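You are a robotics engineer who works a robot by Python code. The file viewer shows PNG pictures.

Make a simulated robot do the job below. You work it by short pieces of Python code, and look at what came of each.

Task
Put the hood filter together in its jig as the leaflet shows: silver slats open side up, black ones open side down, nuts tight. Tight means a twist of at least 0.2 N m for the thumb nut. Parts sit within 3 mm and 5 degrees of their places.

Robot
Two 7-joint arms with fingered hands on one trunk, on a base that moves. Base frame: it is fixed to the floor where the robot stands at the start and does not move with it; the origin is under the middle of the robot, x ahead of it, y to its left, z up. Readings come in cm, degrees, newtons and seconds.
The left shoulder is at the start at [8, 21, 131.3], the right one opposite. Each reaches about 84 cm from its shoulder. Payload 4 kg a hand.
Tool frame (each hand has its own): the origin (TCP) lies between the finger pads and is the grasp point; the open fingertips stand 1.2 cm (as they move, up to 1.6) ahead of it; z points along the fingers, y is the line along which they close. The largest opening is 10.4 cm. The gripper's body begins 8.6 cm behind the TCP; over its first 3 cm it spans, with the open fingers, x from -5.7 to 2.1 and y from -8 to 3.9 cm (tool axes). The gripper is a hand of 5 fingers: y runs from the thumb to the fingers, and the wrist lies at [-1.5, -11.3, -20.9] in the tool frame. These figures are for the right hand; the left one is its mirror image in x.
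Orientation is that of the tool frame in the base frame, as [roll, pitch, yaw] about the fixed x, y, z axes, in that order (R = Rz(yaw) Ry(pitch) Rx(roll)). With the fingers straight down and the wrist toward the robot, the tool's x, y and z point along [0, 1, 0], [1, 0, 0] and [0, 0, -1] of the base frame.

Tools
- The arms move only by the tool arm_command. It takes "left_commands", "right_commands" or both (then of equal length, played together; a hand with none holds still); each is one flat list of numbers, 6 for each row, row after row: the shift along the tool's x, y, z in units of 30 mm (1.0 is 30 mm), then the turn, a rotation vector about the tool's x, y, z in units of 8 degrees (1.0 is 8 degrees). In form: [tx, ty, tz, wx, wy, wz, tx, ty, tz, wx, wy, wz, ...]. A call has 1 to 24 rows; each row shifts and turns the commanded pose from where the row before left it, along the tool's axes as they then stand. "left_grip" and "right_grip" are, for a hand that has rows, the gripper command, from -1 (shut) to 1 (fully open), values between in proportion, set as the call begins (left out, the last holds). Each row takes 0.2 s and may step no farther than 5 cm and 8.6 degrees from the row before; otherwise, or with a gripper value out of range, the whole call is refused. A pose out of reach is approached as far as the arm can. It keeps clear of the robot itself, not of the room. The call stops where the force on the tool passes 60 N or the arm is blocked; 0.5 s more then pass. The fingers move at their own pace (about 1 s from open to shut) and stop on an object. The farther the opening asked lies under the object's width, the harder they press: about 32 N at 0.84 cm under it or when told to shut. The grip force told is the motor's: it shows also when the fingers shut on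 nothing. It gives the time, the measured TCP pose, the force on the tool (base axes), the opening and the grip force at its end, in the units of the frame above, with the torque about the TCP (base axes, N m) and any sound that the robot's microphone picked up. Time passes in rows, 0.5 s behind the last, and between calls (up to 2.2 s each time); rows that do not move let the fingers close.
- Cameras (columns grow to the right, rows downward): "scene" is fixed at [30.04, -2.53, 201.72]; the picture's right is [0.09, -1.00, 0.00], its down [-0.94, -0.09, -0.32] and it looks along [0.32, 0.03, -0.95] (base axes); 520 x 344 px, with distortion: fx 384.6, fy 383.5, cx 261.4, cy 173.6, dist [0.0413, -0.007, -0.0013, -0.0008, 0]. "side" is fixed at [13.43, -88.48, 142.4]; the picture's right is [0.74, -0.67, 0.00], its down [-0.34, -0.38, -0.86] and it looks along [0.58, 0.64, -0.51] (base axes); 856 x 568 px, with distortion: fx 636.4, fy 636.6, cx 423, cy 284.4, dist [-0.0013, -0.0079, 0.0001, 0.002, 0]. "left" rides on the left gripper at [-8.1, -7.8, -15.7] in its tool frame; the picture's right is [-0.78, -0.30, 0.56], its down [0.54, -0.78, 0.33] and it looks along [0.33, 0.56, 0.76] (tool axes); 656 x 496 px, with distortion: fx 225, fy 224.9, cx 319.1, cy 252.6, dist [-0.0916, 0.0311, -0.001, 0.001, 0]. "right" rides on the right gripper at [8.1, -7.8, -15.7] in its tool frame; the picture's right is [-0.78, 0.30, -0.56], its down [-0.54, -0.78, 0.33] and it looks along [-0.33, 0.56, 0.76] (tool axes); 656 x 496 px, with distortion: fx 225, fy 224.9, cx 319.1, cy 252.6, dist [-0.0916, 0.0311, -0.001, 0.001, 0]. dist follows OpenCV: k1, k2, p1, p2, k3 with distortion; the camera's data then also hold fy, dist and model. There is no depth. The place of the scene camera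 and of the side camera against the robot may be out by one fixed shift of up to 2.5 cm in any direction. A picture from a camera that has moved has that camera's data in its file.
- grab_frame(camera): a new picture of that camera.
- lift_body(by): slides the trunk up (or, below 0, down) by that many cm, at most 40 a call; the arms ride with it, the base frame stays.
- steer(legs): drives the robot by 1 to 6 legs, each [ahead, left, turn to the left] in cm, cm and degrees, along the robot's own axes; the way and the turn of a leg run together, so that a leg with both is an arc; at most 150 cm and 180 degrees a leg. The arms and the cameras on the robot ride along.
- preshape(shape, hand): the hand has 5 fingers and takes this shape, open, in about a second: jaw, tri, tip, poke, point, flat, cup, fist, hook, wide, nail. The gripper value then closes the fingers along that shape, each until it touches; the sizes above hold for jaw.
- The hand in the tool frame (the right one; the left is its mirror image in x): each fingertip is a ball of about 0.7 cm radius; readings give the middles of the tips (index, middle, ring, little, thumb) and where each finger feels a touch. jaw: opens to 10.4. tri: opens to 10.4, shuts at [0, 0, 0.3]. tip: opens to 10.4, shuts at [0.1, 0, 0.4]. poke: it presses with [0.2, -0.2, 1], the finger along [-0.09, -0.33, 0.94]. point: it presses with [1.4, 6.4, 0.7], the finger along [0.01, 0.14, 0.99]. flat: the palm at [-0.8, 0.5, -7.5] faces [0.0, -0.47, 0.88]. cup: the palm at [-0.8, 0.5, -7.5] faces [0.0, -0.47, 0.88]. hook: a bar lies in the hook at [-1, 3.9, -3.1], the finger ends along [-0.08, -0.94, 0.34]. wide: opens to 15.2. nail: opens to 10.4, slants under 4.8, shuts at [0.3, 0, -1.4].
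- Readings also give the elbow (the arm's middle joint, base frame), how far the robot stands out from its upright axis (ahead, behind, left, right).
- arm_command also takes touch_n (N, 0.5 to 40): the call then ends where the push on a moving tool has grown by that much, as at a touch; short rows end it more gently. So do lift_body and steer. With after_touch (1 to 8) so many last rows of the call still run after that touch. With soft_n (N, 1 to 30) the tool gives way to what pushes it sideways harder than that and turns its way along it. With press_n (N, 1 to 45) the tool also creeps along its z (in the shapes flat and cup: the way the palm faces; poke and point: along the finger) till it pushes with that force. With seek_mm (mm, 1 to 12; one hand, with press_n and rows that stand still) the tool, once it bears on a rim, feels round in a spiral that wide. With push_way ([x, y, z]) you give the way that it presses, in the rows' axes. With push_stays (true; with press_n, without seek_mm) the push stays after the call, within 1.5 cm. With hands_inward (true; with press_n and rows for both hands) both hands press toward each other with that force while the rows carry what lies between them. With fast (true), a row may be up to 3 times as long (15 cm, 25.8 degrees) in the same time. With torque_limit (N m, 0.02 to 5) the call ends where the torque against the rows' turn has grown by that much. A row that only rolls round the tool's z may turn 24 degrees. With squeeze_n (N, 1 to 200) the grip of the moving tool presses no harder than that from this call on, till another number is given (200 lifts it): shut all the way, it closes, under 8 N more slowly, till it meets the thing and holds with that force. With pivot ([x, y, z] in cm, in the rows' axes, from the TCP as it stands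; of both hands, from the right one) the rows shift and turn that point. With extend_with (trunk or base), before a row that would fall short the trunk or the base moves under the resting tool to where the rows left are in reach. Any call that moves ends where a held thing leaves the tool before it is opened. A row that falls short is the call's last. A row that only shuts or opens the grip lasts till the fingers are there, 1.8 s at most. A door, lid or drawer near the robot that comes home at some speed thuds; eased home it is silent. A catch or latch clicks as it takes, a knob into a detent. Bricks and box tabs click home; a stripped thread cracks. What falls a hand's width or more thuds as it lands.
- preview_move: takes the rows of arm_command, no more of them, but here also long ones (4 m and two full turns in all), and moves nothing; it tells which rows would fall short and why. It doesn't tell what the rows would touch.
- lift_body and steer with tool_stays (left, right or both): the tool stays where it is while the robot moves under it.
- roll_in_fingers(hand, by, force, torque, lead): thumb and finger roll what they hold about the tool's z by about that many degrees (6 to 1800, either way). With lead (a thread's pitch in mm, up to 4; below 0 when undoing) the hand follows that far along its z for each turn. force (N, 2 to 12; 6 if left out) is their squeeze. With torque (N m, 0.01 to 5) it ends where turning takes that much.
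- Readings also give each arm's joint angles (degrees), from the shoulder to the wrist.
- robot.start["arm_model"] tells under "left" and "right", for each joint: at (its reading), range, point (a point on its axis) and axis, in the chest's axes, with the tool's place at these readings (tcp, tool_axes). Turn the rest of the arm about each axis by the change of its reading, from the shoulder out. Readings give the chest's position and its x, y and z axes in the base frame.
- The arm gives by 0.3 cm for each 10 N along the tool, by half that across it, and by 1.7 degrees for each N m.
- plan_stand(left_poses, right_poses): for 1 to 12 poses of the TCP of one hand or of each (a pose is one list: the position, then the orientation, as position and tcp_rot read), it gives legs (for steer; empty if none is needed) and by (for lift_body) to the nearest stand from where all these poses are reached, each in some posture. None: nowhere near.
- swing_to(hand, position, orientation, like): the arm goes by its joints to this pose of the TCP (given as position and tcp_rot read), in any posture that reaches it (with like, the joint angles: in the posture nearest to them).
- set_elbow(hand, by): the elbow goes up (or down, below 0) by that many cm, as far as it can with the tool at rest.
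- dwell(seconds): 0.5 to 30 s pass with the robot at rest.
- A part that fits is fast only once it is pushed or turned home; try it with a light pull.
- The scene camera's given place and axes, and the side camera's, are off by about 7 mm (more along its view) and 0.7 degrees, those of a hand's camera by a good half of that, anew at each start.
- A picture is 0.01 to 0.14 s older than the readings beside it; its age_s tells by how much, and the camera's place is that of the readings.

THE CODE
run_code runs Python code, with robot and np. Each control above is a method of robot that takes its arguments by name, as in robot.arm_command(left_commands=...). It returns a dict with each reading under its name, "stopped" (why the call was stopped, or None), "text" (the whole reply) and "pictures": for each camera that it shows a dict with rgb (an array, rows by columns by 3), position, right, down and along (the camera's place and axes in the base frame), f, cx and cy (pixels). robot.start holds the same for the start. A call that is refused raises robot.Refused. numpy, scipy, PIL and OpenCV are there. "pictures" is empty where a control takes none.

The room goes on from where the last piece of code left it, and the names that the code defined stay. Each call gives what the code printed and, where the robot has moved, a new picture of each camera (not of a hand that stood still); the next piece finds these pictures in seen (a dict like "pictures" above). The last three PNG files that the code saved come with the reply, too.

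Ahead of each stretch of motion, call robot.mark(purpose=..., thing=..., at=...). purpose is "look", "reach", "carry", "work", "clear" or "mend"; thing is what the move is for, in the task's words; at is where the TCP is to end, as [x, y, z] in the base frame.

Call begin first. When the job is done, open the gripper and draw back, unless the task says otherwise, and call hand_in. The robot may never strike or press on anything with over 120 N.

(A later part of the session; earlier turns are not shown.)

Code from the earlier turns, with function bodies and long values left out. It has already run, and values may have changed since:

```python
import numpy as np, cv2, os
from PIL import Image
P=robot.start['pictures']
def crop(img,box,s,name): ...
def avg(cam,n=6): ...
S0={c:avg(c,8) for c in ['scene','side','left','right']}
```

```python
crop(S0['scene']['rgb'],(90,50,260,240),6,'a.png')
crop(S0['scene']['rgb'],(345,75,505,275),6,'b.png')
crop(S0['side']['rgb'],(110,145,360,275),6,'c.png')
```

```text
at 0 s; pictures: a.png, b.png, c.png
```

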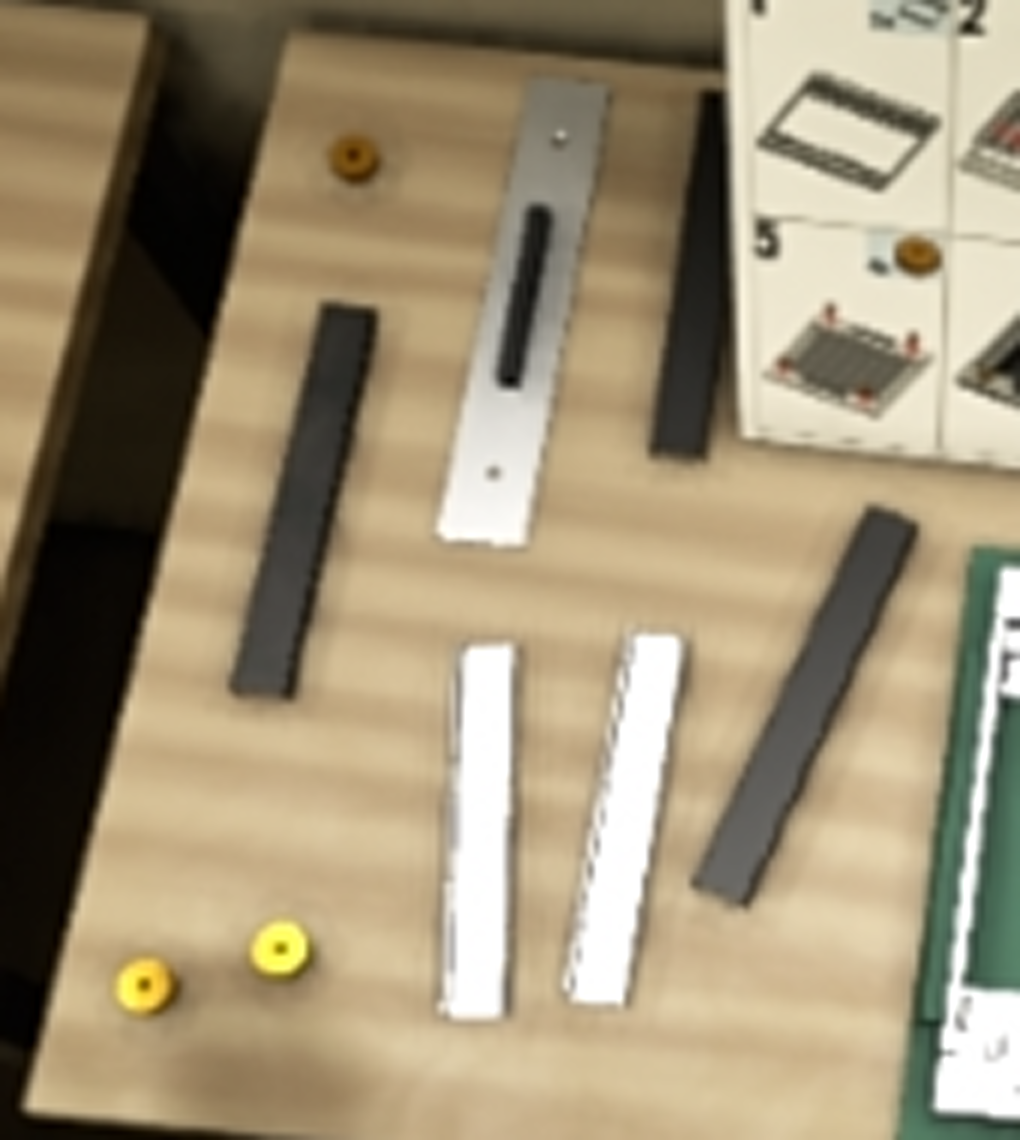

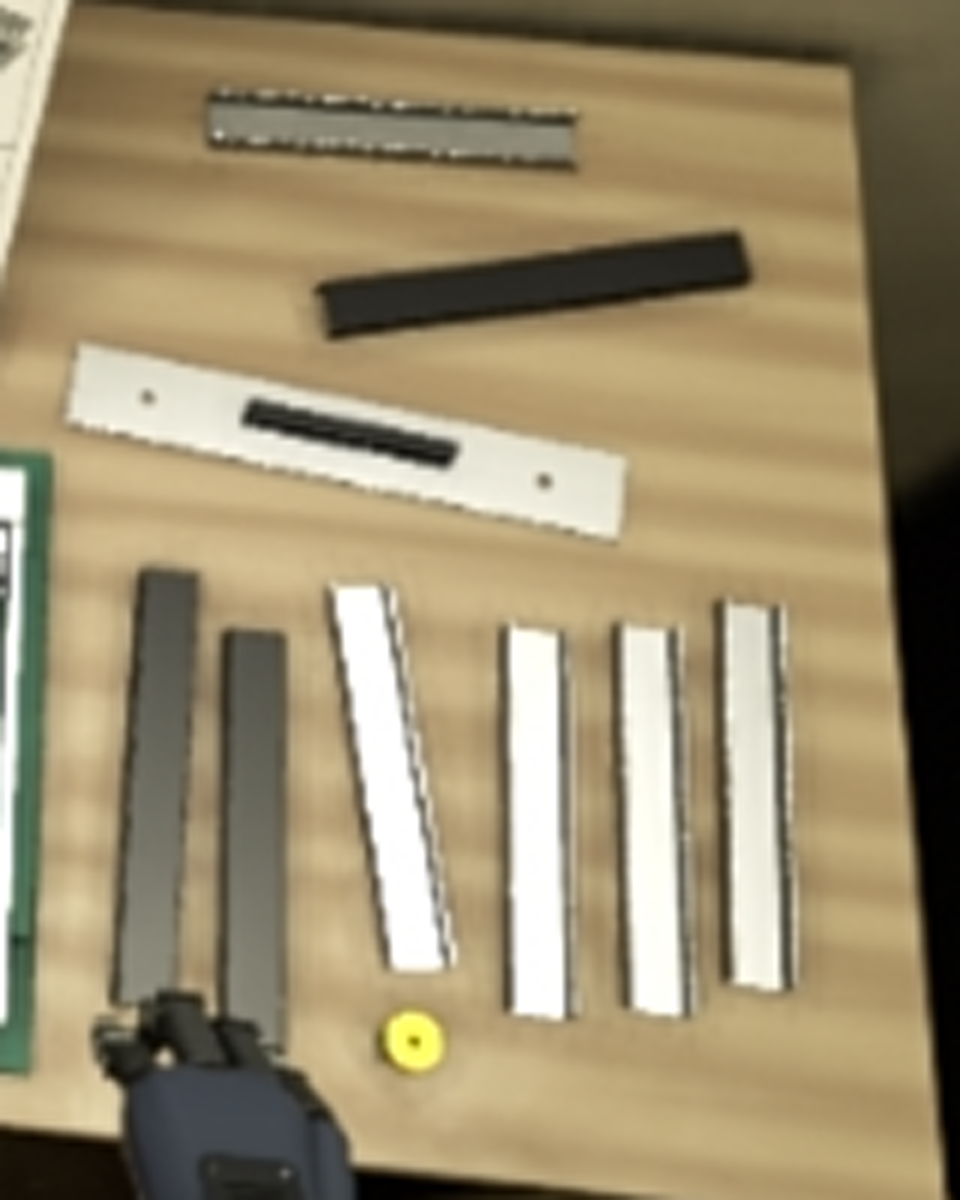

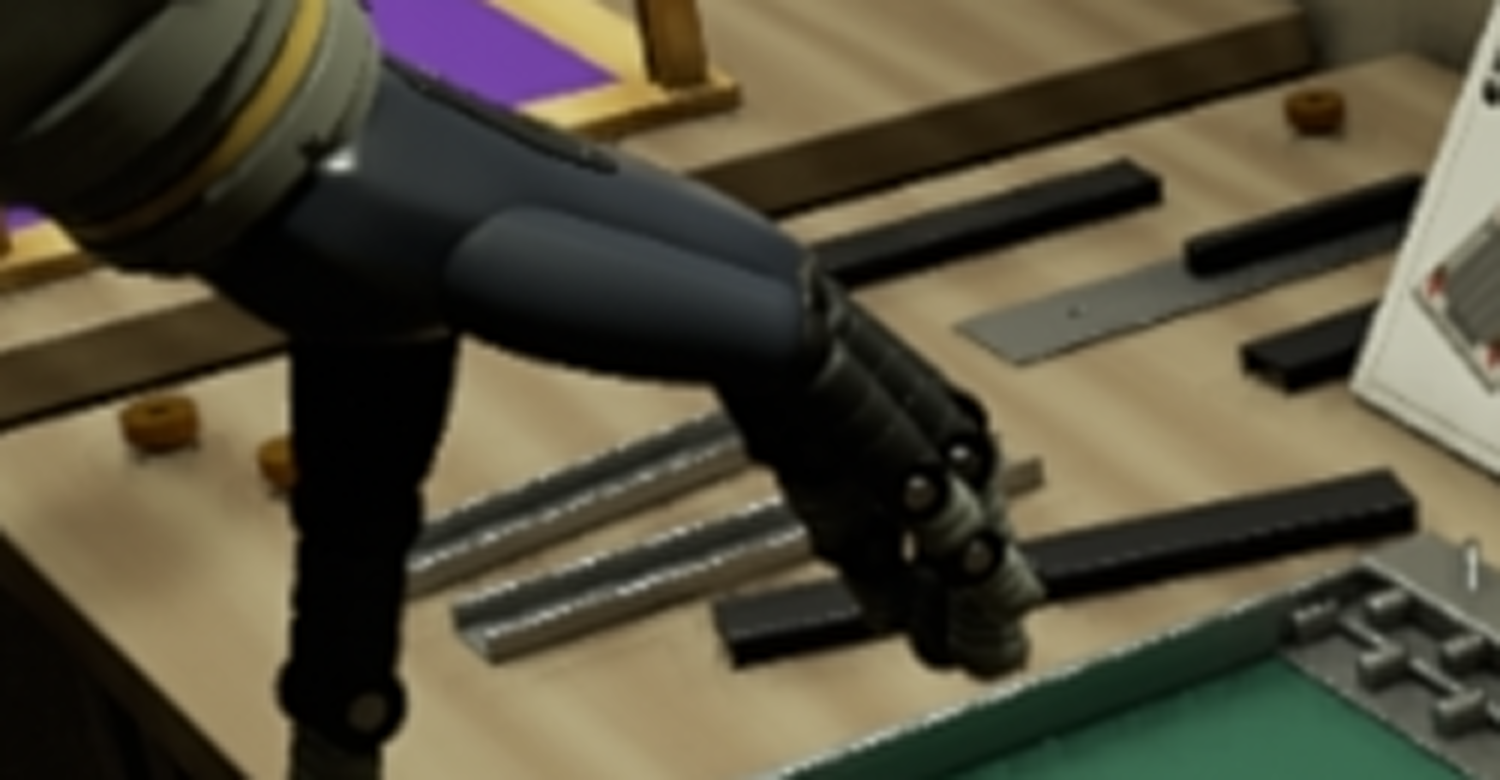

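```python
import time
from scipy.spatial.transform import Rotation as Rot
from scipy.optimize import least_squares
np.set_printoptions(precision=2,suppress=True,linewidth=160)
def camR(p):
    R=np.array([p['right'],p['down'],p['along']],float).T
    u,s,vt=np.linalg.svd(R); return u@vt
def mkcam(p,d=np.zeros(6)):
    R=camR(p)
    return dict(R=R@Rot.from_rotvec(np.radians(d[3:])).as_matrix(),t=np.array(p['position'],float)+R@d[:3],f=p['f'],fy=p['fy'],cx=p['cx'],cy=p['cy'],dist=np.array(p['dist'],float),rgb=p['rgb'])
def proj(c,X):
    X=np.asarray(X,float)
    q=(X-c['t'])@c['R']
    x=q[...,0]/q[...,2]; y=q[...,1]/q[...,2]
    k1,k2,p1,p2,k3=c['dist']; r2=x*x+y*y
    d=1+k1*r2+k2*r2**2+k3*r2**3
    xd=x*d+2*p1*x*y+p2*(r2+2*x*x); yd=y*d+p1*(r2+2*y*y)+2*p2*x*y
    return np.stack([c['f']*xd+c['cx'],c['fy']*yd+c['cy']],-1)
def ray(c,uv):
    uv=np.asarray(uv,float)
    xd=(uv[...,0]-c['cx'])/c['f']; yd=(uv[...,1]-c['cy'])/c['fy']
    k1,k2,p1,p2,k3=c['dist']; x=xd.copy(); y=yd.copy()
    for i in range(40):
        r2=x*x+y*y; d=1+k1*r2+k2*r2**2+k3*r2**3
        x=(xd-2*p1*x*y-p2*(r2+2*x*x))/d; y=(yd-p1*(r2+2*y*y)-2*p2*x*y)/d
    return np.stack([x,y,np.ones_like(x)],-1)@c['R'].T
def onz(c,uv,z):
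    d=ray(c,uv); s=(z-c['t'][2])/d[...,2]
    return c['t']+d*s[...,None]
def un(box,s,pt): return np.array([(pt[0]+.5)/s-.5+box[0],(pt[1]+.5)/s-.5+box[1]])
OB={}
def add(cam,box,s,d):
    for k,v in d.items(): OB.setdefault(k,{})[cam]=un(box,s,v)
add('side',(185,220),5,dict(pNL=(47,377),pNR=(553,851),pFR=(1413,425),fNL=(111,324),fNR=(570,727),fFR=(1336,367),fFL=(815,68),sNLt=(196,313),sNRt=(528,597),sFLt=(852,77),sFRt=(1224,291)))
add('scene',(230,130),8,dict(pNL=(75,893),pNR=(961,992),pFR=(990,167),pFL=(176,89),fNL=(128,838),fNR=(924,924),fFR=(950,190),fFL=(218,120)))
add('right',(70,75),5,dict(pNL=(35,443),pNR=(987,1047),pFR=(1270,520),pFL=(725,60),fNL=(149,404),fNR=(994,963),sNLt=(317,436),sFLt=(817,105)))
add('left',(300,55),5,dict(pFL=(1044,38),n1=(642,980),n2=(509,1134),n3=(119,410),bLh1=(428,456),bLh2=(266,272),bLc1=(429,541),bLc2=(520,481),leafL=(650,228),k3a=(1122,513),k3b=(1248,466),k3c=(946,77),k3d=(863,124),tFL=(20,418)))
add('scene',(90,50),6,dict(n1=(280,948),n2=(144,985),n3=(353,155),bLh1=(493,472),bLh2=(560,136),bLc1=(438,538),bLc2=(526,546),leafL=(743,436),k3a=(694,882),k3b=(745,906),k3c=(918,524),k3d=(870,504),tFL=(288,32)))
add('side',(110,145),6,dict(n2=(160,404),n3=(1314,96),bLh1=(1076,313),bLc1=(955,327),bLc2=(1019,363),leafL=(1352,389),k3a=(714,600),k3b=(732,635),k3c=(1416,501),k3d=(1390,469)))
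add('scene',(345,75),6,dict(n0=(414,1041),bRh1=(148,397),bRh2=(544,481),bRc1=(66,422),bRc2=(80,343),bRc3=(627,458),bRc4=(619,541),tFR=(850,68),k0c=(140,569),k0d=(198,571),k1c=(224,629),k1d=(285,631)))
add('side',(470,260),5,dict(bRh1=(184,243),bRh2=(670,584),bRc1=(50,217),bRc2=(160,173),bRc3=(845,636),bRc4=(724,702)))
add('side',(325,315),4,dict(n0=(299,527),k0c=(547,50),k0d=(597,86),k1c=(577,131),k1d=(629,170),k0a=(41,296),k0b=(88,341)))
add('right',(70,75),5,dict(k0a=(1119,1018),k0b=(1177,1051),k0c=(1314,649),k0d=(1354,685),bRc1=(1294,516),bRc2=(1323,476),leafR=(1240,424)))
add('side',(325,65),5,dict(leafR=(727,1103),leafTL=(303,54),leafTR=(1077,272)))
add('scene',(200,25),7,dict(leafR=(990,781),leafTL=(72,48),leafTR=(1143,155)))
add('right',(160,0),5,dict(leafTR=(1218,284),leafL=(72,163)))
OB['tFR']['side']=np.array([815.5,358.])
names=[k for k in OB if len(OB[k])>1]
cams=['scene','side','left','right']
def tri(cs,uvs):
    A=np.zeros((3,3));b=np.zeros(3)
    for c,uv in zip(cs,uvs):
        d=ray(c,uv);d/=np.linalg.norm(d);M=np.eye(3)-np.outer(d,d);A+=M;b+=M@c['t']
    return np.linalg.solve(A,b)
C={c:mkcam(S0[c]) for c in cams}
X0=np.array([tri([C[c] for c in OB[k]],list(OB[k].values())) for k in names])
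def res(v):
    sh=v[24:27]; r=[]
    C={c:mkcam(S0[c],v[6*i:6*i+6]) for i,c in enumerate(cams)}
    C['scene']['t']+=sh;C['side']['t']+=sh
    X=v[27:].reshape(-1,3)
    for k,x in zip(names,X):
        for c,uv in OB[k].items(): r+=list((proj(C[c],x)-uv)/0.4)
    for i,c in enumerate(cams):
        s=(0.6,0.5) if i<2 else (0.25,0.25)
        r+=list(v[6*i:6*i+3]/s[0])+list(v[6*i+3:6*i+6]/s[1])
    r+=list(sh/1.3)
    g=lambda k:X[names.index(k)]
    for grp in (['n0','n1','n2','n3'],['bLc1','bLc2','bRc1','bRc2','bRc3','bRc4'],['pNL','pNR','pFR','pFL'],['k0a','k0b','k0c','k0d','k1c','k1d','k3a','k3b','k3c','k3d']):
        z=np.array([g(k)[2] for k in grp]); r+=list((z-z.mean())/0.03)
    return np.array(r)
sol=least_squares(res,np.r_[np.zeros(27),X0.ravel()],loss='soft_l1')
v=sol.x;print(v[:24].reshape(4,6),v[24:27],np.sqrt(np.mean(sol.fun**2)))
PT=dict(zip(names,v[27:].reshape(-1,3)))
C={c:mkcam(S0[c],v[6*i:6*i+6]) for i,c in enumerate(cams)}
C['scene']['t']+=v[24:27];C['side']['t']+=v[24:27]
for k in names: print(k,PT[k],{c:np.round(proj(C[c],PT[k])-uv,1).tolist() for c,uv in OB[k].items()})
```

```text
[[-0.5  -0.01  0.36 -0.31  0.09  0.46]
 [ 0.08 -0.07 -0.43 -0.08  0.04  0.29]
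 [-0.12 -0.09 -0.33  0.41  0.08 -0.23]
 [-0.15  0.06  0.28 -0.09 -0.08 -0.57]] [-0.22  0.81 -0.23] 0.5991323536984932
pNL [46.42  7.12 85.01] {'side': [-0.0, -0.1], 'scene': [-0.2, 0.1], 'right': [0.1, 0.0]}
pNR [ 45.61 -26.    85.02] {'side': [0.2, 0.2], 'scene': [-0.3, -0.3], 'right': [-0.2, 0.2]}
pFR [ 78.71 -26.85  85.  ] {'side': [0.1, -0.3], 'scene': [-0.3, 0.1], 'right': [0.0, 0.8]}
fNL [48.27  5.16 87.22] {'side': [0.1, -0.1], 'scene': [-0.1, 0.2], 'right': [-0.0, 0.1]}
fNR [ 47.55 -24.28  87.35] {'side': [0.1, -0.1], 'scene': [0.2, 0.1], 'right': [-0.2, 0.0]}
fFR [ 76.85 -24.95  87.12] {'side': [-0.1, 0.1], 'scene': [0.2, -0.3]}
fFL [77.28  4.29 87.4 ] {'side': [-0.0, 0.0], 'scene': [0.0, -0.0]}
sNLt [49.59  1.22 88.79] {'side': [-0.2, 0.2], 'right': [0.2, -0.2]}
sFLt [76.32  0.5  88.75] {'side': [0.1, -0.2], 'right': [-0.1, 0.2]}
pFL [79.49  6.19 85.  ] {'scene': [0.1, 0.0], 'right': [-0.4, -0.0], 'left': [-0.1, -0.5]}
n1 [53.96 39.19 86.09] {'left': [-0.0, -0.1], 'scene': [-0.0, 0.1]}
n2 [51.6  45.57 86.1 ] {'left': [-0.1, -0.0], 'scene': [0.2, -0.2], 'side': [-0.2, 0.4]}
n3 [100.26  43.46  86.1 ] {'left': [-0.0, 0.1], 'scene': [0.1, -0.1], 'side': [-0.0, 0.1]}
bLh1 [81.73 32.9  85.03] {'left': [0.4, 0.6], 'scene': [-0.0, 0.0], 'side': [0.3, -0.8]}
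bLh2 [103.24  32.26  84.9 ] {'left': [-0.1, -0.0], 'scene': [0.1, 0.1]}
bLc1 [77.7  35.25 84.77] {'left': [-0.0, -0.0], 'scene': [0.2, -0.1], 'side': [-0.2, -0.3]}
bLc2 [77.62 30.57 84.77] {'left': [0.0, -1.2], 'scene': [-0.2, -0.0], 'side': [-0.3, -0.0]}
leafL [84.88 19.4  85.16] {'left': [-0.1, 0.2], 'scene': [0.1, 0.3], 'side': [-0.1, -0.1], 'right': [0.4, -0.1]}
k3a [59.32 18.95 85.66] {'left': [0.2, 0.1], 'scene': [-0.5, -0.2], 'side': [0.2, 0.1]}
k3b [58.4  16.08 85.67] {'left': [0.0, 0.1], 'scene': [-0.1, -0.6], 'side': [0.0, 0.8]}
k3c [80.33  9.26 85.67] {'left': [-0.0, 0.1], 'scene': [-0.0, -0.1], 'side': [0.0, 0.3]}
k3d [81.23 11.99 85.66] {'left': [-0.1, -0.1], 'scene': [-0.1, 0.1], 'side': [0.0, 0.1]}
tFL [108.55  48.93  85.29] {'left': [0.0, -0.0], 'scene': [-0.0, -0.0]}
n0 [ 48.58 -44.56  86.09] {'scene': [0.3, 0.1], 'side': [-0.0, -0.1]}
bRh1 [ 82.57 -32.07  85.01] {'scene': [0.0, -0.0], 'side': [-0.0, 0.0]}
bRh2 [ 79.3  -53.01  84.97] {'scene': [-0.0, 0.0], 'side': [0.0, -0.0]}
bRc1 [ 80.77 -27.76  84.78] {'scene': [0.2, 0.2], 'side': [0.1, 0.0], 'right': [-0.5, -0.2]}
bRc2 [ 85.54 -28.41  84.78] {'scene': [-0.1, 0.2], 'side': [0.0, 0.2], 'right': [0.1, -0.4]}
bRc3 [ 81.12 -57.49  84.78] {'scene': [-0.2, -0.1], 'side': [0.0, 0.1]}
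bRc4 [ 76.3  -56.76  84.78] {'scene': [-0.2, -0.1], 'side': [0.0, 0.1]}
tFR [106.11 -71.53  84.68] {'scene': [0.1, -0.1], 'side': [-0.0, 0.0]}
k0c [ 72.47 -31.56  85.67] {'scene': [0.4, -0.4], 'side': [-0.1, 0.2], 'right': [-0.3, -0.1]}
k0d [ 72.28 -34.47  85.66] {'scene': [0.0, 0.5], 'side': [0.1, -0.3], 'right': [-0.0, 0.0]}
k1c [ 69.56 -35.96  85.66] {'scene': [0.6, -0.6], 'side': [-0.2, 0.0]}
k1d [ 69.31 -38.9   85.66] {'scene': [-0.1, 0.5], 'side': [0.1, -0.2]}
k0a [ 49.33 -30.1   85.66] {'side': [-0.3, 0.1], 'right': [0.6, -0.4]}
k0b [ 49.27 -32.92  85.65] {'side': [-0.1, -0.7], 'right': [0.3, 0.4]}
leafR [ 83.52 -22.84  85.01] {'right': [-0.0, 0.4], 'side': [0.0, -0.1], 'scene': [-0.1, -0.1]}
leafTL [100.08  19.09 111.38] {'side': [0.2, -0.1], 'scene': [-0.1, 0.2]}
leafTR [ 98.46 -23.37 111.44] {'side': [0.0, 0.1], 'scene': [0.1, 0.1], 'right': [-0.0, -0.2]}
at 0 s; pictures: none, as the robot has not moved
```

```python
def Rz(a): return Rot.from_euler('z',a,degrees=True).as_matrix()
JIG=np.array([62.55,-9.92,-1.4])
def J2W(p,J=None):
    J=JIG if J is None else J
    return np.asarray(p,float)@Rz(J[2]).T+np.array([J[0],J[1],0])
def W2J(p,J=None):
    J=JIG if J is None else J
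    return (np.asarray(p,float)-np.array([J[0],J[1],0]))@Rz(J[2])
def rect(c,pose,xr,yr,z,ppc=40,grid=1.0,gain=1.0):
    # picture: up = +x, left = +y (of the pose's frame)
    xs=np.arange(xr[1],xr[0],-1/ppc); ys=np.arange(yr[1],yr[0],-1/ppc)
    X,Y=np.meshgrid(xs,ys,indexing='ij')
    W=J2W(np.stack([X,Y,np.full_like(X,z)],-1),pose)
    uv=proj(c,W).astype(np.float32)
    im=cv2.remap(c['rgb'],uv[...,0],uv[...,1],cv2.INTER_CUBIC)
    if gain!=1: im=(255*(im/255.)**(1/gain)).astype(np.uint8)
    im=np.ascontiguousarray(im)
    if grid:
        for x in np.arange(np.ceil(xr[0]),xr[1],grid):
            r=int(round((xr[1]-x)*ppc)); cv2.line(im,(0,r),(10,r),(255,0,0),1); cv2.putText(im,'%g'%x,(12,r+4),0,0.4,(255,0,0),1)
            for y in np.arange(np.ceil(yr[0]),yr[1],grid):
                cv2.circle(im,(int(round((yr[1]-y)*ppc)),r),1,(255,0,0),-1)
        for y in np.arange(np.ceil(yr[0]),yr[1],grid):
            q=int(round((yr[1]-y)*ppc)); cv2.line(im,(q,0),(q,10),(255,0,0),1); cv2.putText(im,'%g'%y,(q-8,22),0,0.4,(255,0,0),1)
    return im
def save(im,n): Image.fromarray(im).save(n)
save(np.vstack([rect(C[c],JIG,(6,16),(-17,17),86.2) for c in ['side','right','scene']]),'a.png')
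save(np.vstack([rect(C[c],JIG,(-16,-6),(-17,17),86.2) for c in ['side','right','scene']]),'b.png')
crop(S0['side']['rgb'],(370,255,460,320),14,'c.png')
```

```text
at 0 s; pictures: a.png, b.png, c.png
```

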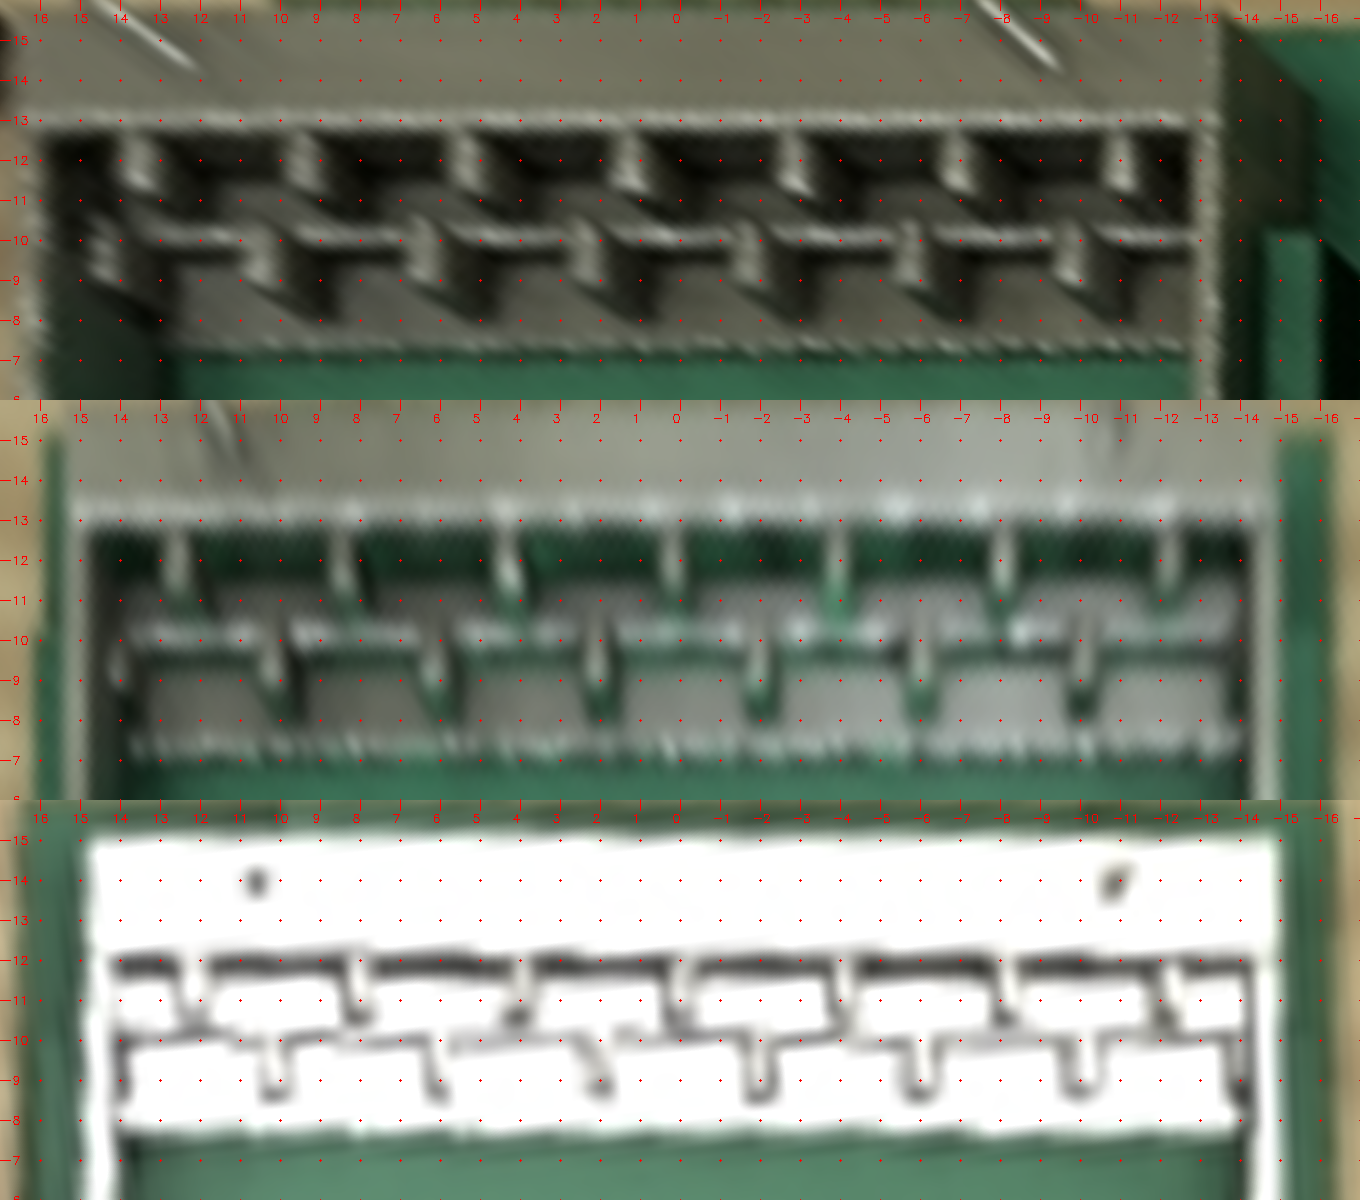

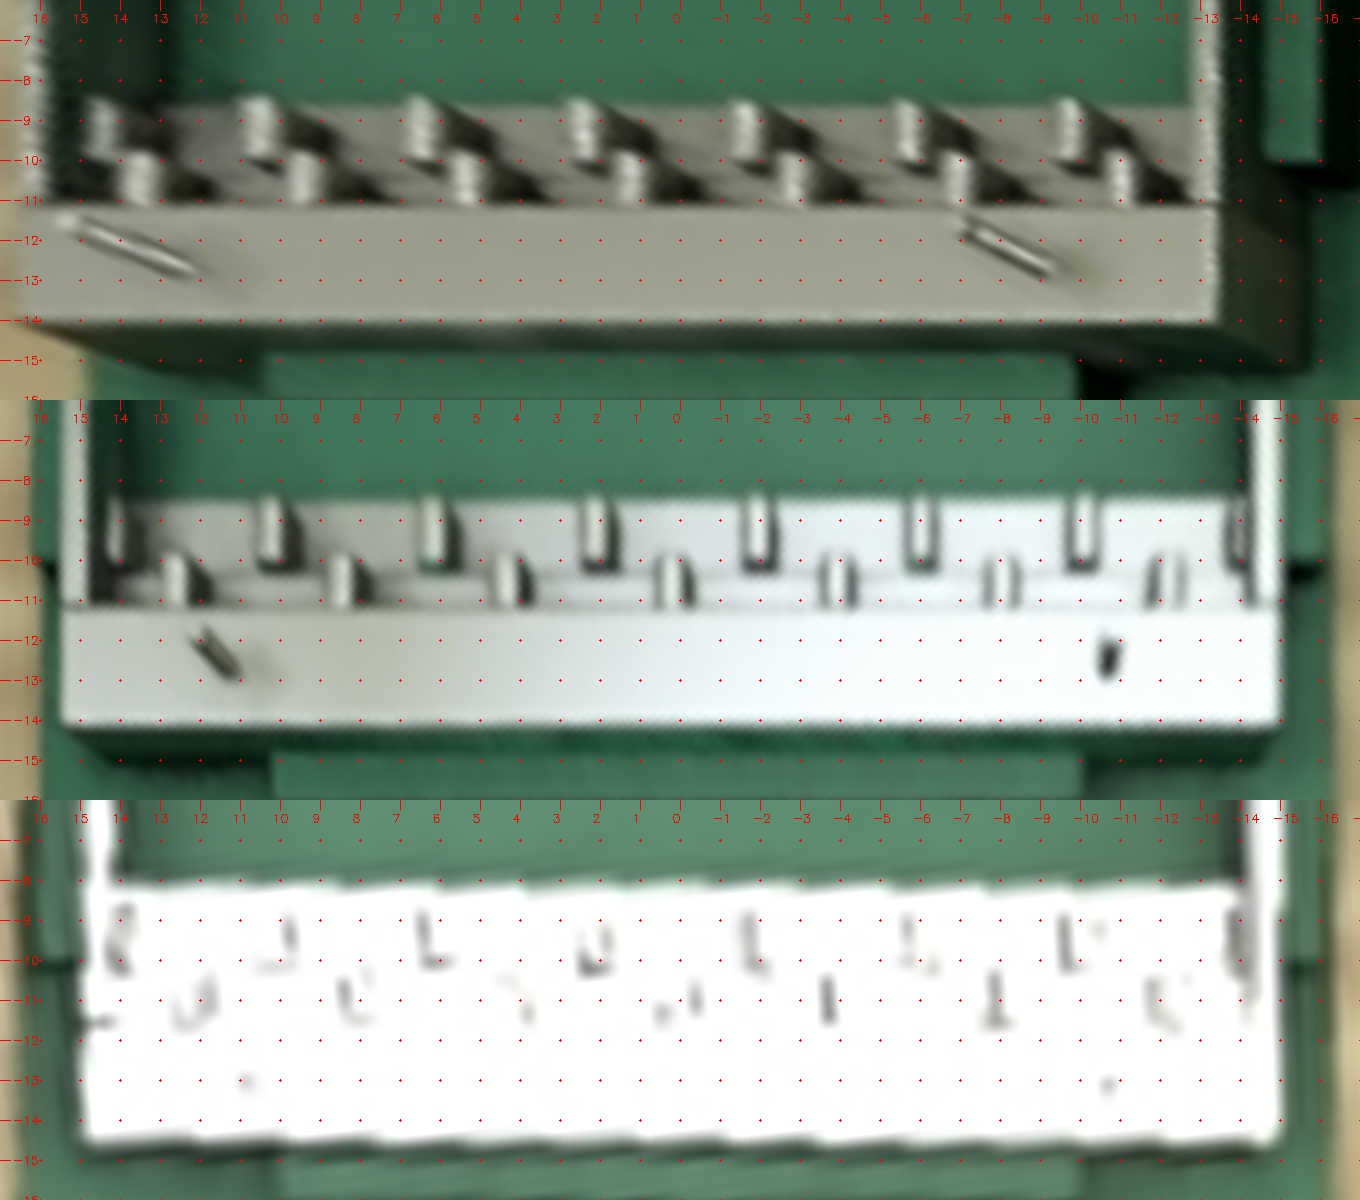

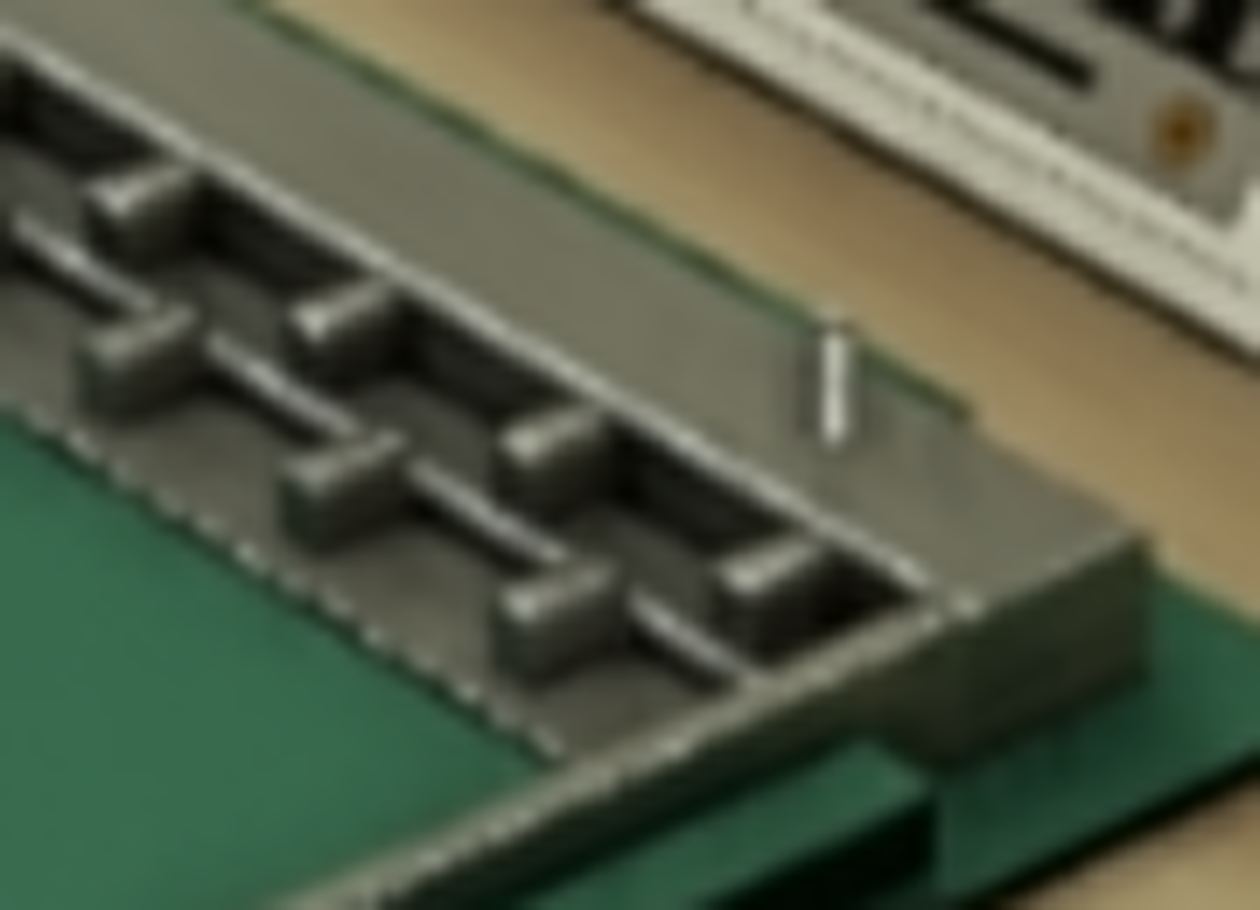

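```python
def gam(img,g): return (255*(img/255.)**(1/g)).astype(np.uint8)
save(gam(S0['side']['rgb'],2.5),'a.png')
save(np.hstack([gam(S0['right']['rgb'],2.2),gam(S0['left']['rgb'],2.2)]),'b.png')
crop(gam(S0['scene']['rgb'],2),(0,170,520,344),2.5,'c.png')
print(tri([C['scene'],C['right']],[np.array([236,311.]),np.array([74,327.])]), tri([C['scene'],C['right']],[np.array([283,315.]),np.array([137,351.])]))
for uv in [(95,236),(501,280),(136,55),(486,86)]: print(onz(C['scene'],uv,84.7))
print(robot.start['text'])
```

```text
[24.76 10.17 14.16] [ 25.12 -10.9   21.25]
[44.64 50.27 84.7 ]
[ 41.83 -69.33  84.7 ]
[108.86  49.73  84.7 ]
[106.03 -71.41  84.7 ]
t: 0.0
left_position: [46.23, 49.63, 108.26]
left_tcp_rot: [-180.0, 0.1, 90.1]
left_wrist_force: [-0.5, -0.1, -0.8]
left_wrist_torque: [-0.01, -0.02, -0.02]
left_grip_width: 10.37
left_gripper_force: 0.0
left_shape: jaw
left_fingertips: [[-0.57, 5.78, 0.25], [1.18, 5.94, 0.44], [2.74, 5.99, -0.03], [4.27, 5.72, -1.92], [-0.02, -5.88, 0.26]]
left_joint angles: [73.3, 49.0, -37.2, 88.5, 49.0, -91.2, -20.2]
left_elbow: [13.24, 42.08, 110.44]
right_position: [38.22, -24.65, 107.71]
right_tcp_rot: [-179.9, -0.1, 90.0]
right_wrist_force: [-0.2, 0.3, -0.6]
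right_wrist_torque: [-0.01, -0.01, 0.01]
right_grip_width: 10.35
right_gripper_force: 0.1
right_shape: jaw
right_fingertips: [[0.58, 5.8, 0.37], [-1.11, 5.91, 0.4], [-2.85, 5.91, 0.03], [-4.26, 5.74, -1.94], [-0.06, -5.88, 0.15]]
right_joint angles: [-14.4, 18.0, 33.0, 134.1, 2.7, -114.3, -18.5]
right_elbow: [15.21, -18.24, 102.37]
trunk travel left (down, up): [-68.8, 15.2]
robot x, y, heading: [-0.03, 0.13, 0.2]
stands out: [53.9, 27.0, 55.8, 31.0]
chest position: [0.26, 0.22, 131.26]
chest axes: [[1.0, 0.0, -0.0019], [0.0, 1.0, -0.001], [0.0019, 0.001, 1.0]]
at 0 s; pictures: a.png, b.png, c.png
```

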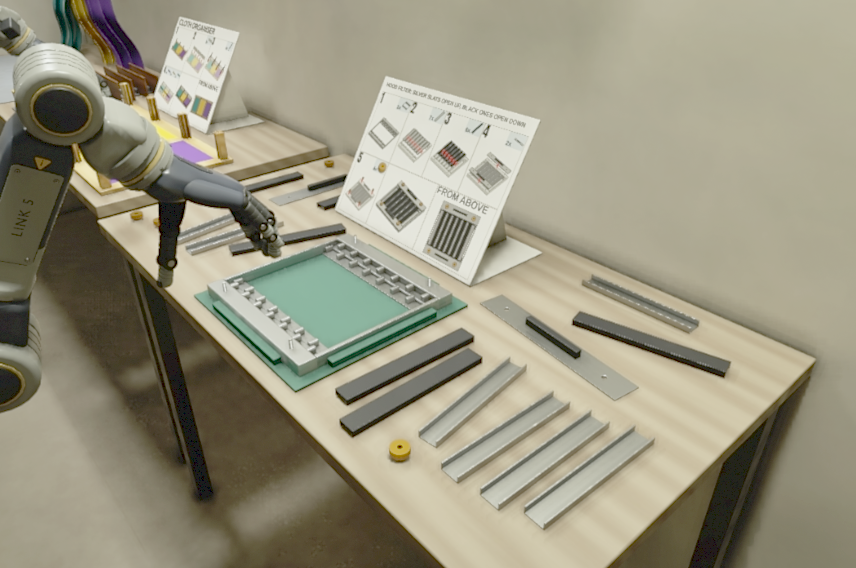

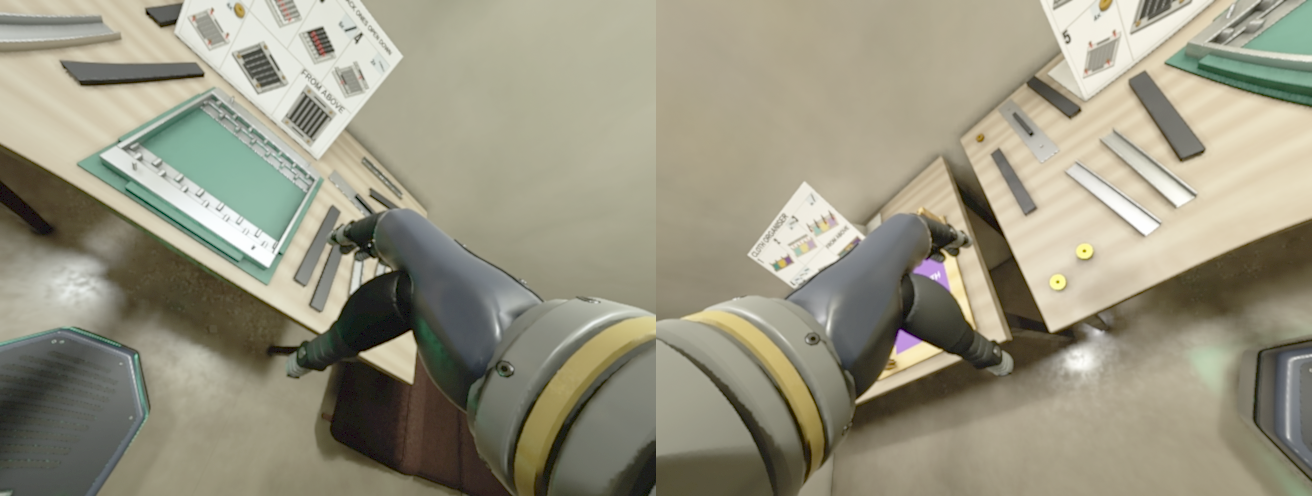

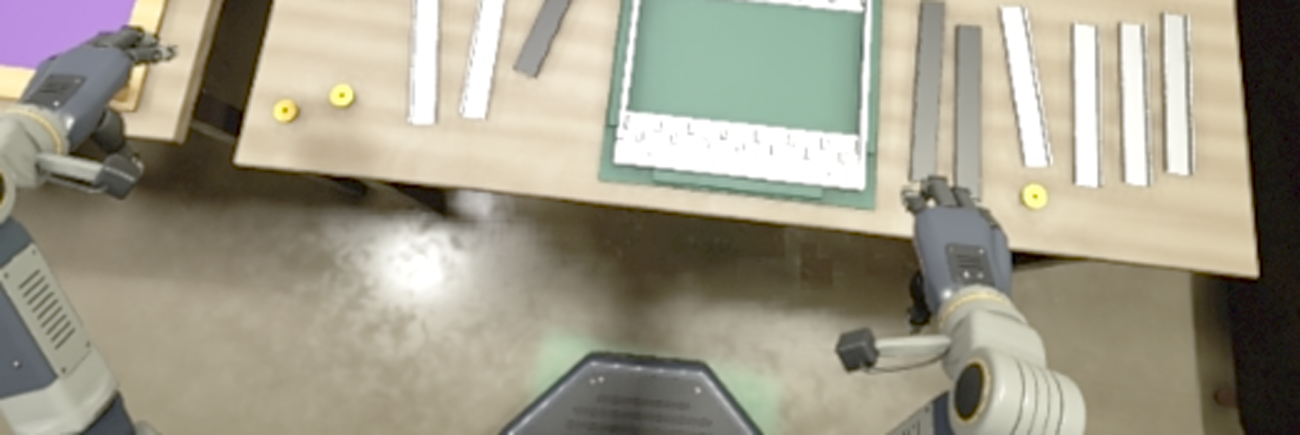

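```python
from scipy.spatial import ConvexHull
from scipy.ndimage import map_coordinates
ZT=84.7
def pose_from(c,a,b,z):
    A=onz(c,a,z);B=onz(c,b,z);m=(A+B)/2;d=B-A
    return np.array([m[0],m[1],np.degrees(np.arctan2(d[1],d[0]))]),np.linalg.norm(d)
R6=lambda p:un((345,75),6,p); L6=lambda p:un((90,50),6,p)
OBJ={}
for k,a,b,z in [('s0',R6((420,970)),R6((361,587)),85.0),('s1',R6((540,1018)),R6((535,626)),85.0),('s2',R6((660,1015)),R6((648,625)),85.0),('s3',R6((760,990)),R6((751,602)),85.0),('s4',R6((578,140)),R6((207,120)),85.0),
  ('s5',L6((595,1002)),L6((654,634)),85.),('s6',L6((473,1016)),L6((485,645)),85.),
  ('k0',R6((146,1003)),R6((169,570)),85.6),('k1',R6((251,1060)),R6((255,630)),85.6),('k2',R6((746,256)),R6((323,308)),85.6),('k3',L6((720,894)),L6((894,514)),85.6),('k4',L6((263,691)),L6((349,306)),85.6),('k5',L6((679,455)),L6((728,92)),85.6),
  ('bR',R6((623,500)),R6((73,383)),84.8),('bL',L6((482,542)),L6((568,83)),84.8)]:
    OBJ[k],l=pose_from(C['scene'],a,b,z);print(k,OBJ[k],round(l,2))
DIM=dict(Ls=19.6,Lk=23.2,W=3.0,H=1.0,t=0.12,Lb=29.3,Wb=4.8,tb=0.15)
def boxes(kind,D=None):
    D=DIM if D is None else D
    W,H,t=D['W'],D['H'],D['t']
    if kind=='s':
        L=D['Ls'];return [(-L/2,L/2,-W/2,W/2,0,t),(-L/2,L/2,-W/2,-W/2+t,0,H),(-L/2,L/2,W/2-t,W/2,0,H)]
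    if kind=='k':
        L=D['Lk'];return [(-L/2,L/2,-W/2,W/2,0,H)]
    if kind=='b':
        return [(-D['Lb']/2,D['Lb']/2,-D['Wb']/2,D['Wb']/2,0,D['tb'])]
def corners(bs): return np.array([[b[i],b[2+j],b[4+k]] for b in bs for i in (0,1) for j in (0,1) for k in (0,1)],float)
def normco(c,X):
    q=(X-c['t'])@c['R']; return q[...,:2]/q[...,2:3]
def sil_samples(c,Vw,step=2.0,margin=1.5):
    # Vw: (8n,3) world corners; returns (ia,ib,lam) on the outer outline
    n=len(Vw)//8; N=normco(c,Vw); U=proj(c,Vw); hs=[ConvexHull(N[8*i:8*i+8]) for i in range(n)]; out=[]
    for i,h in enumerate(hs):
        vs=h.vertices
        for a,b in zip(vs,np.roll(vs,-1)):
            a+=8*i;b+=8*i;l=np.linalg.norm(U[a]-U[b])
            if l<2*margin+0.5: continue
            m=min(60,max(1,int((l-2*margin)/step)))
            lam=(margin+(np.arange(m)+.5)*(l-2*margin)/m)/l
            p=N[a]+lam[:,None]*(N[b]-N[a]); d=N[b]-N[a]; nn=np.array([d[1],-d[0]])/np.linalg.norm(d)
            p=p+nn*1e-5; ok=np.ones(m,bool)
            for j,g in enumerate(hs):
                if j!=i: ok&=((p@g.equations[:,:2].T+g.equations[:,2]).max(1)>0)
            out+=[(a,b,x) for x in lam[ok]]
    o=np.array(out); _,ix=np.unique(np.round(Vw[o[:,0].astype(int)]*(1-o[:,2:])+Vw[o[:,1].astype(int)]*o[:,2:],3),axis=0,return_index=True)
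    return o[np.sort(ix)]
def sampts(Vw,sm): 
    a=sm[:,0].astype(int);b=sm[:,1].astype(int);return Vw[a]*(1-sm[:,2:3])+Vw[b]*sm[:,2:3],Vw[b]-Vw[a]
def find_edges(c,X,Dv,rng=2.0,thr=6,mode='max'):
    u=proj(c,X); tt=proj(c,X+1e-3*Dv/np.linalg.norm(Dv,axis=1,keepdims=True))-u; tt/=np.linalg.norm(tt,axis=1,keepdims=True)
    nn=np.stack([tt[:,1],-tt[:,0]],1)
    s=np.arange(-rng-0.75,rng+0.76,0.125); img=c['rgb'].astype(np.float32)
    pr=0
    for o in (-1,-.5,0,.5,1):
        q=(u[:,None]+s[None,:,None]*nn[:,None]+o*tt[:,None]).astype(np.float32)
        pr=pr+np.stack([map_coordinates(c.setdefault('spl',[__import__('scipy.ndimage').ndimage.spline_filter(img[...,k]) for k in range(3)] if 'spl' not in c else None)[k],[q[...,1],q[...,0]],order=3,prefilter=False,mode='nearest') for k in range(3)],-1)/5
    g=pr[:,8:]-pr[:,:-8]; sg=s[4:-4]; gm=np.linalg.norm(g,axis=2)/np.sqrt(3)
    pk=np.zeros_like(gm,bool); pk[:,1:-1]=(gm[:,1:-1]>=gm[:,:-2])&(gm[:,1:-1]>gm[:,2:])
    sc=gm*pk*np.exp(-0.5*(sg/(rng*0.8))**2)
    i=sc.argmax(1); r=np.arange(len(i)); ok=(sc[r,i]>0)&(gm[r,i]>thr)
    i=np.clip(i,1,len(sg)-2); a,b,cc=gm[r,i-1],gm[r,i],gm[r,i+1]
    off=sg[i]+0.125*np.clip(0.5*(a-cc)/(a-2*b+cc-1e-9),-1,1)
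    h,w=img.shape[:2]; ok&=(u[:,0]>3)&(u[:,0]<w-4)&(u[:,1]>3)&(u[:,1]<h-4)&(((X-c['t'])@c['R'])[:,2]>3)&(np.linalg.norm(normco(c,X),axis=1)<1.9)
    if c.get('mask') is not None:
        ui=np.clip(np.round(u).astype(int),0,[w-1,h-1]); ok&=~c['mask'][ui[:,1],ui[:,0]]
    return u+off[:,None]*nn,nn,ok,pr,off
def place(V,p,z): return V@Rz(p[2]).T+np.array([p[0],p[1],z])
def polymask(shape,polys):
    m=np.zeros(shape[:2],np.uint8)
    for p in polys: cv2.fillPoly(m,[np.array(p,np.int32)],1)
    return m>0
MASK0={'scene':polymask((344,520),[[(358,238),(398,238),(440,343),(330,343)],[(208,30),(366,44),(343,139),(211,125)]]),
 'side':polymask((568,856),[[(0,20),(110,70),(180,150),(250,182),(288,240),(282,262),(255,258),(226,214),(188,208),(178,290),(154,290),(154,200),(0,420)],[(385,73),(543,118),(472,288),(332,211)]]),
 'left':polymask((496,656),[[(380,0),(560,0),(430,103)]]),
 'right':polymask((496,656),[[(325,228),(400,203),(656,300),(656,496),(470,496),(400,330),(290,385),(283,355),(365,280),(350,262)],[(172,32),(185,0),(365,0),(406,56),(318,163)]])}
for c in cams: C[c]['mask']=MASK0[c]
VIS={'scene':list(OBJ),'side':[k for k in OBJ],'left':['s5','s6','k3','k4','k5','bL'],'right':['k0','k1','k3']}
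def overlay(c,Xs,box,s,cols=None):
    x0,y0,x1,y1=box
    im=np.ascontiguousarray(cv2.resize(c['rgb'][y0:y1,x0:x1],None,fx=s,fy=s,interpolation=cv2.INTER_CUBIC))
    for j,X in enumerate(Xs):
        U=proj(c,X) if X.shape[-1]==3 else X
        for u in (U-[x0,y0]+.5)*s-.5:
            if abs(u).max()<1e4: cv2.circle(im,(int(round(u[0])),int(round(u[1]))),1,(255,0,0) if cols is None else cols[j],-1)
    return im
def outl(c,k):
    Vw=place(corners(boxes(k[0])),OBJ[k],ZT); return sampts(Vw,sil_samples(c,Vw))[0]
save(overlay(C['side'],[outl(C['side'],k) for k in OBJ],(325,260,745,540),3.5),'a.png')
save(overlay(C['left'],[outl(C['left'],k) for k in VIS['left']],(300,55,570,260),5),'b.png')
```

```text
s0 [ 62.42 -44.26   6.19] 20.27
s1 [ 60.75 -51.59  -2.72] 20.62
s2 [ 61.34 -57.42  -2.63] 20.49
s3 [ 63.03 -62.58  -3.79] 20.55
s4 [100.04 -45.71  90.71] 20.58
s5 [62.85 22.98 -0.85] 20.28
s6 [61.55 30.47  7.27] 20.27
k0 [ 60.92 -32.29  -3.36] 23.03
k1 [ 58.25 -37.05  -1.75] 22.39
k2 [ 90.8  -52.87 102.05] 23.44
k3 [ 69.78  14.   -17.1 ] 23.09
k4 [79.37 42.54 -1.39] 23.09
k5 [94.96 22.79  0.29] 23.21
bR [ 80.9  -42.62  81.13] 29.47
bL [92.26 32.64 -1.04] 29.27
at 0 s; pictures: a.png, b.png
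```

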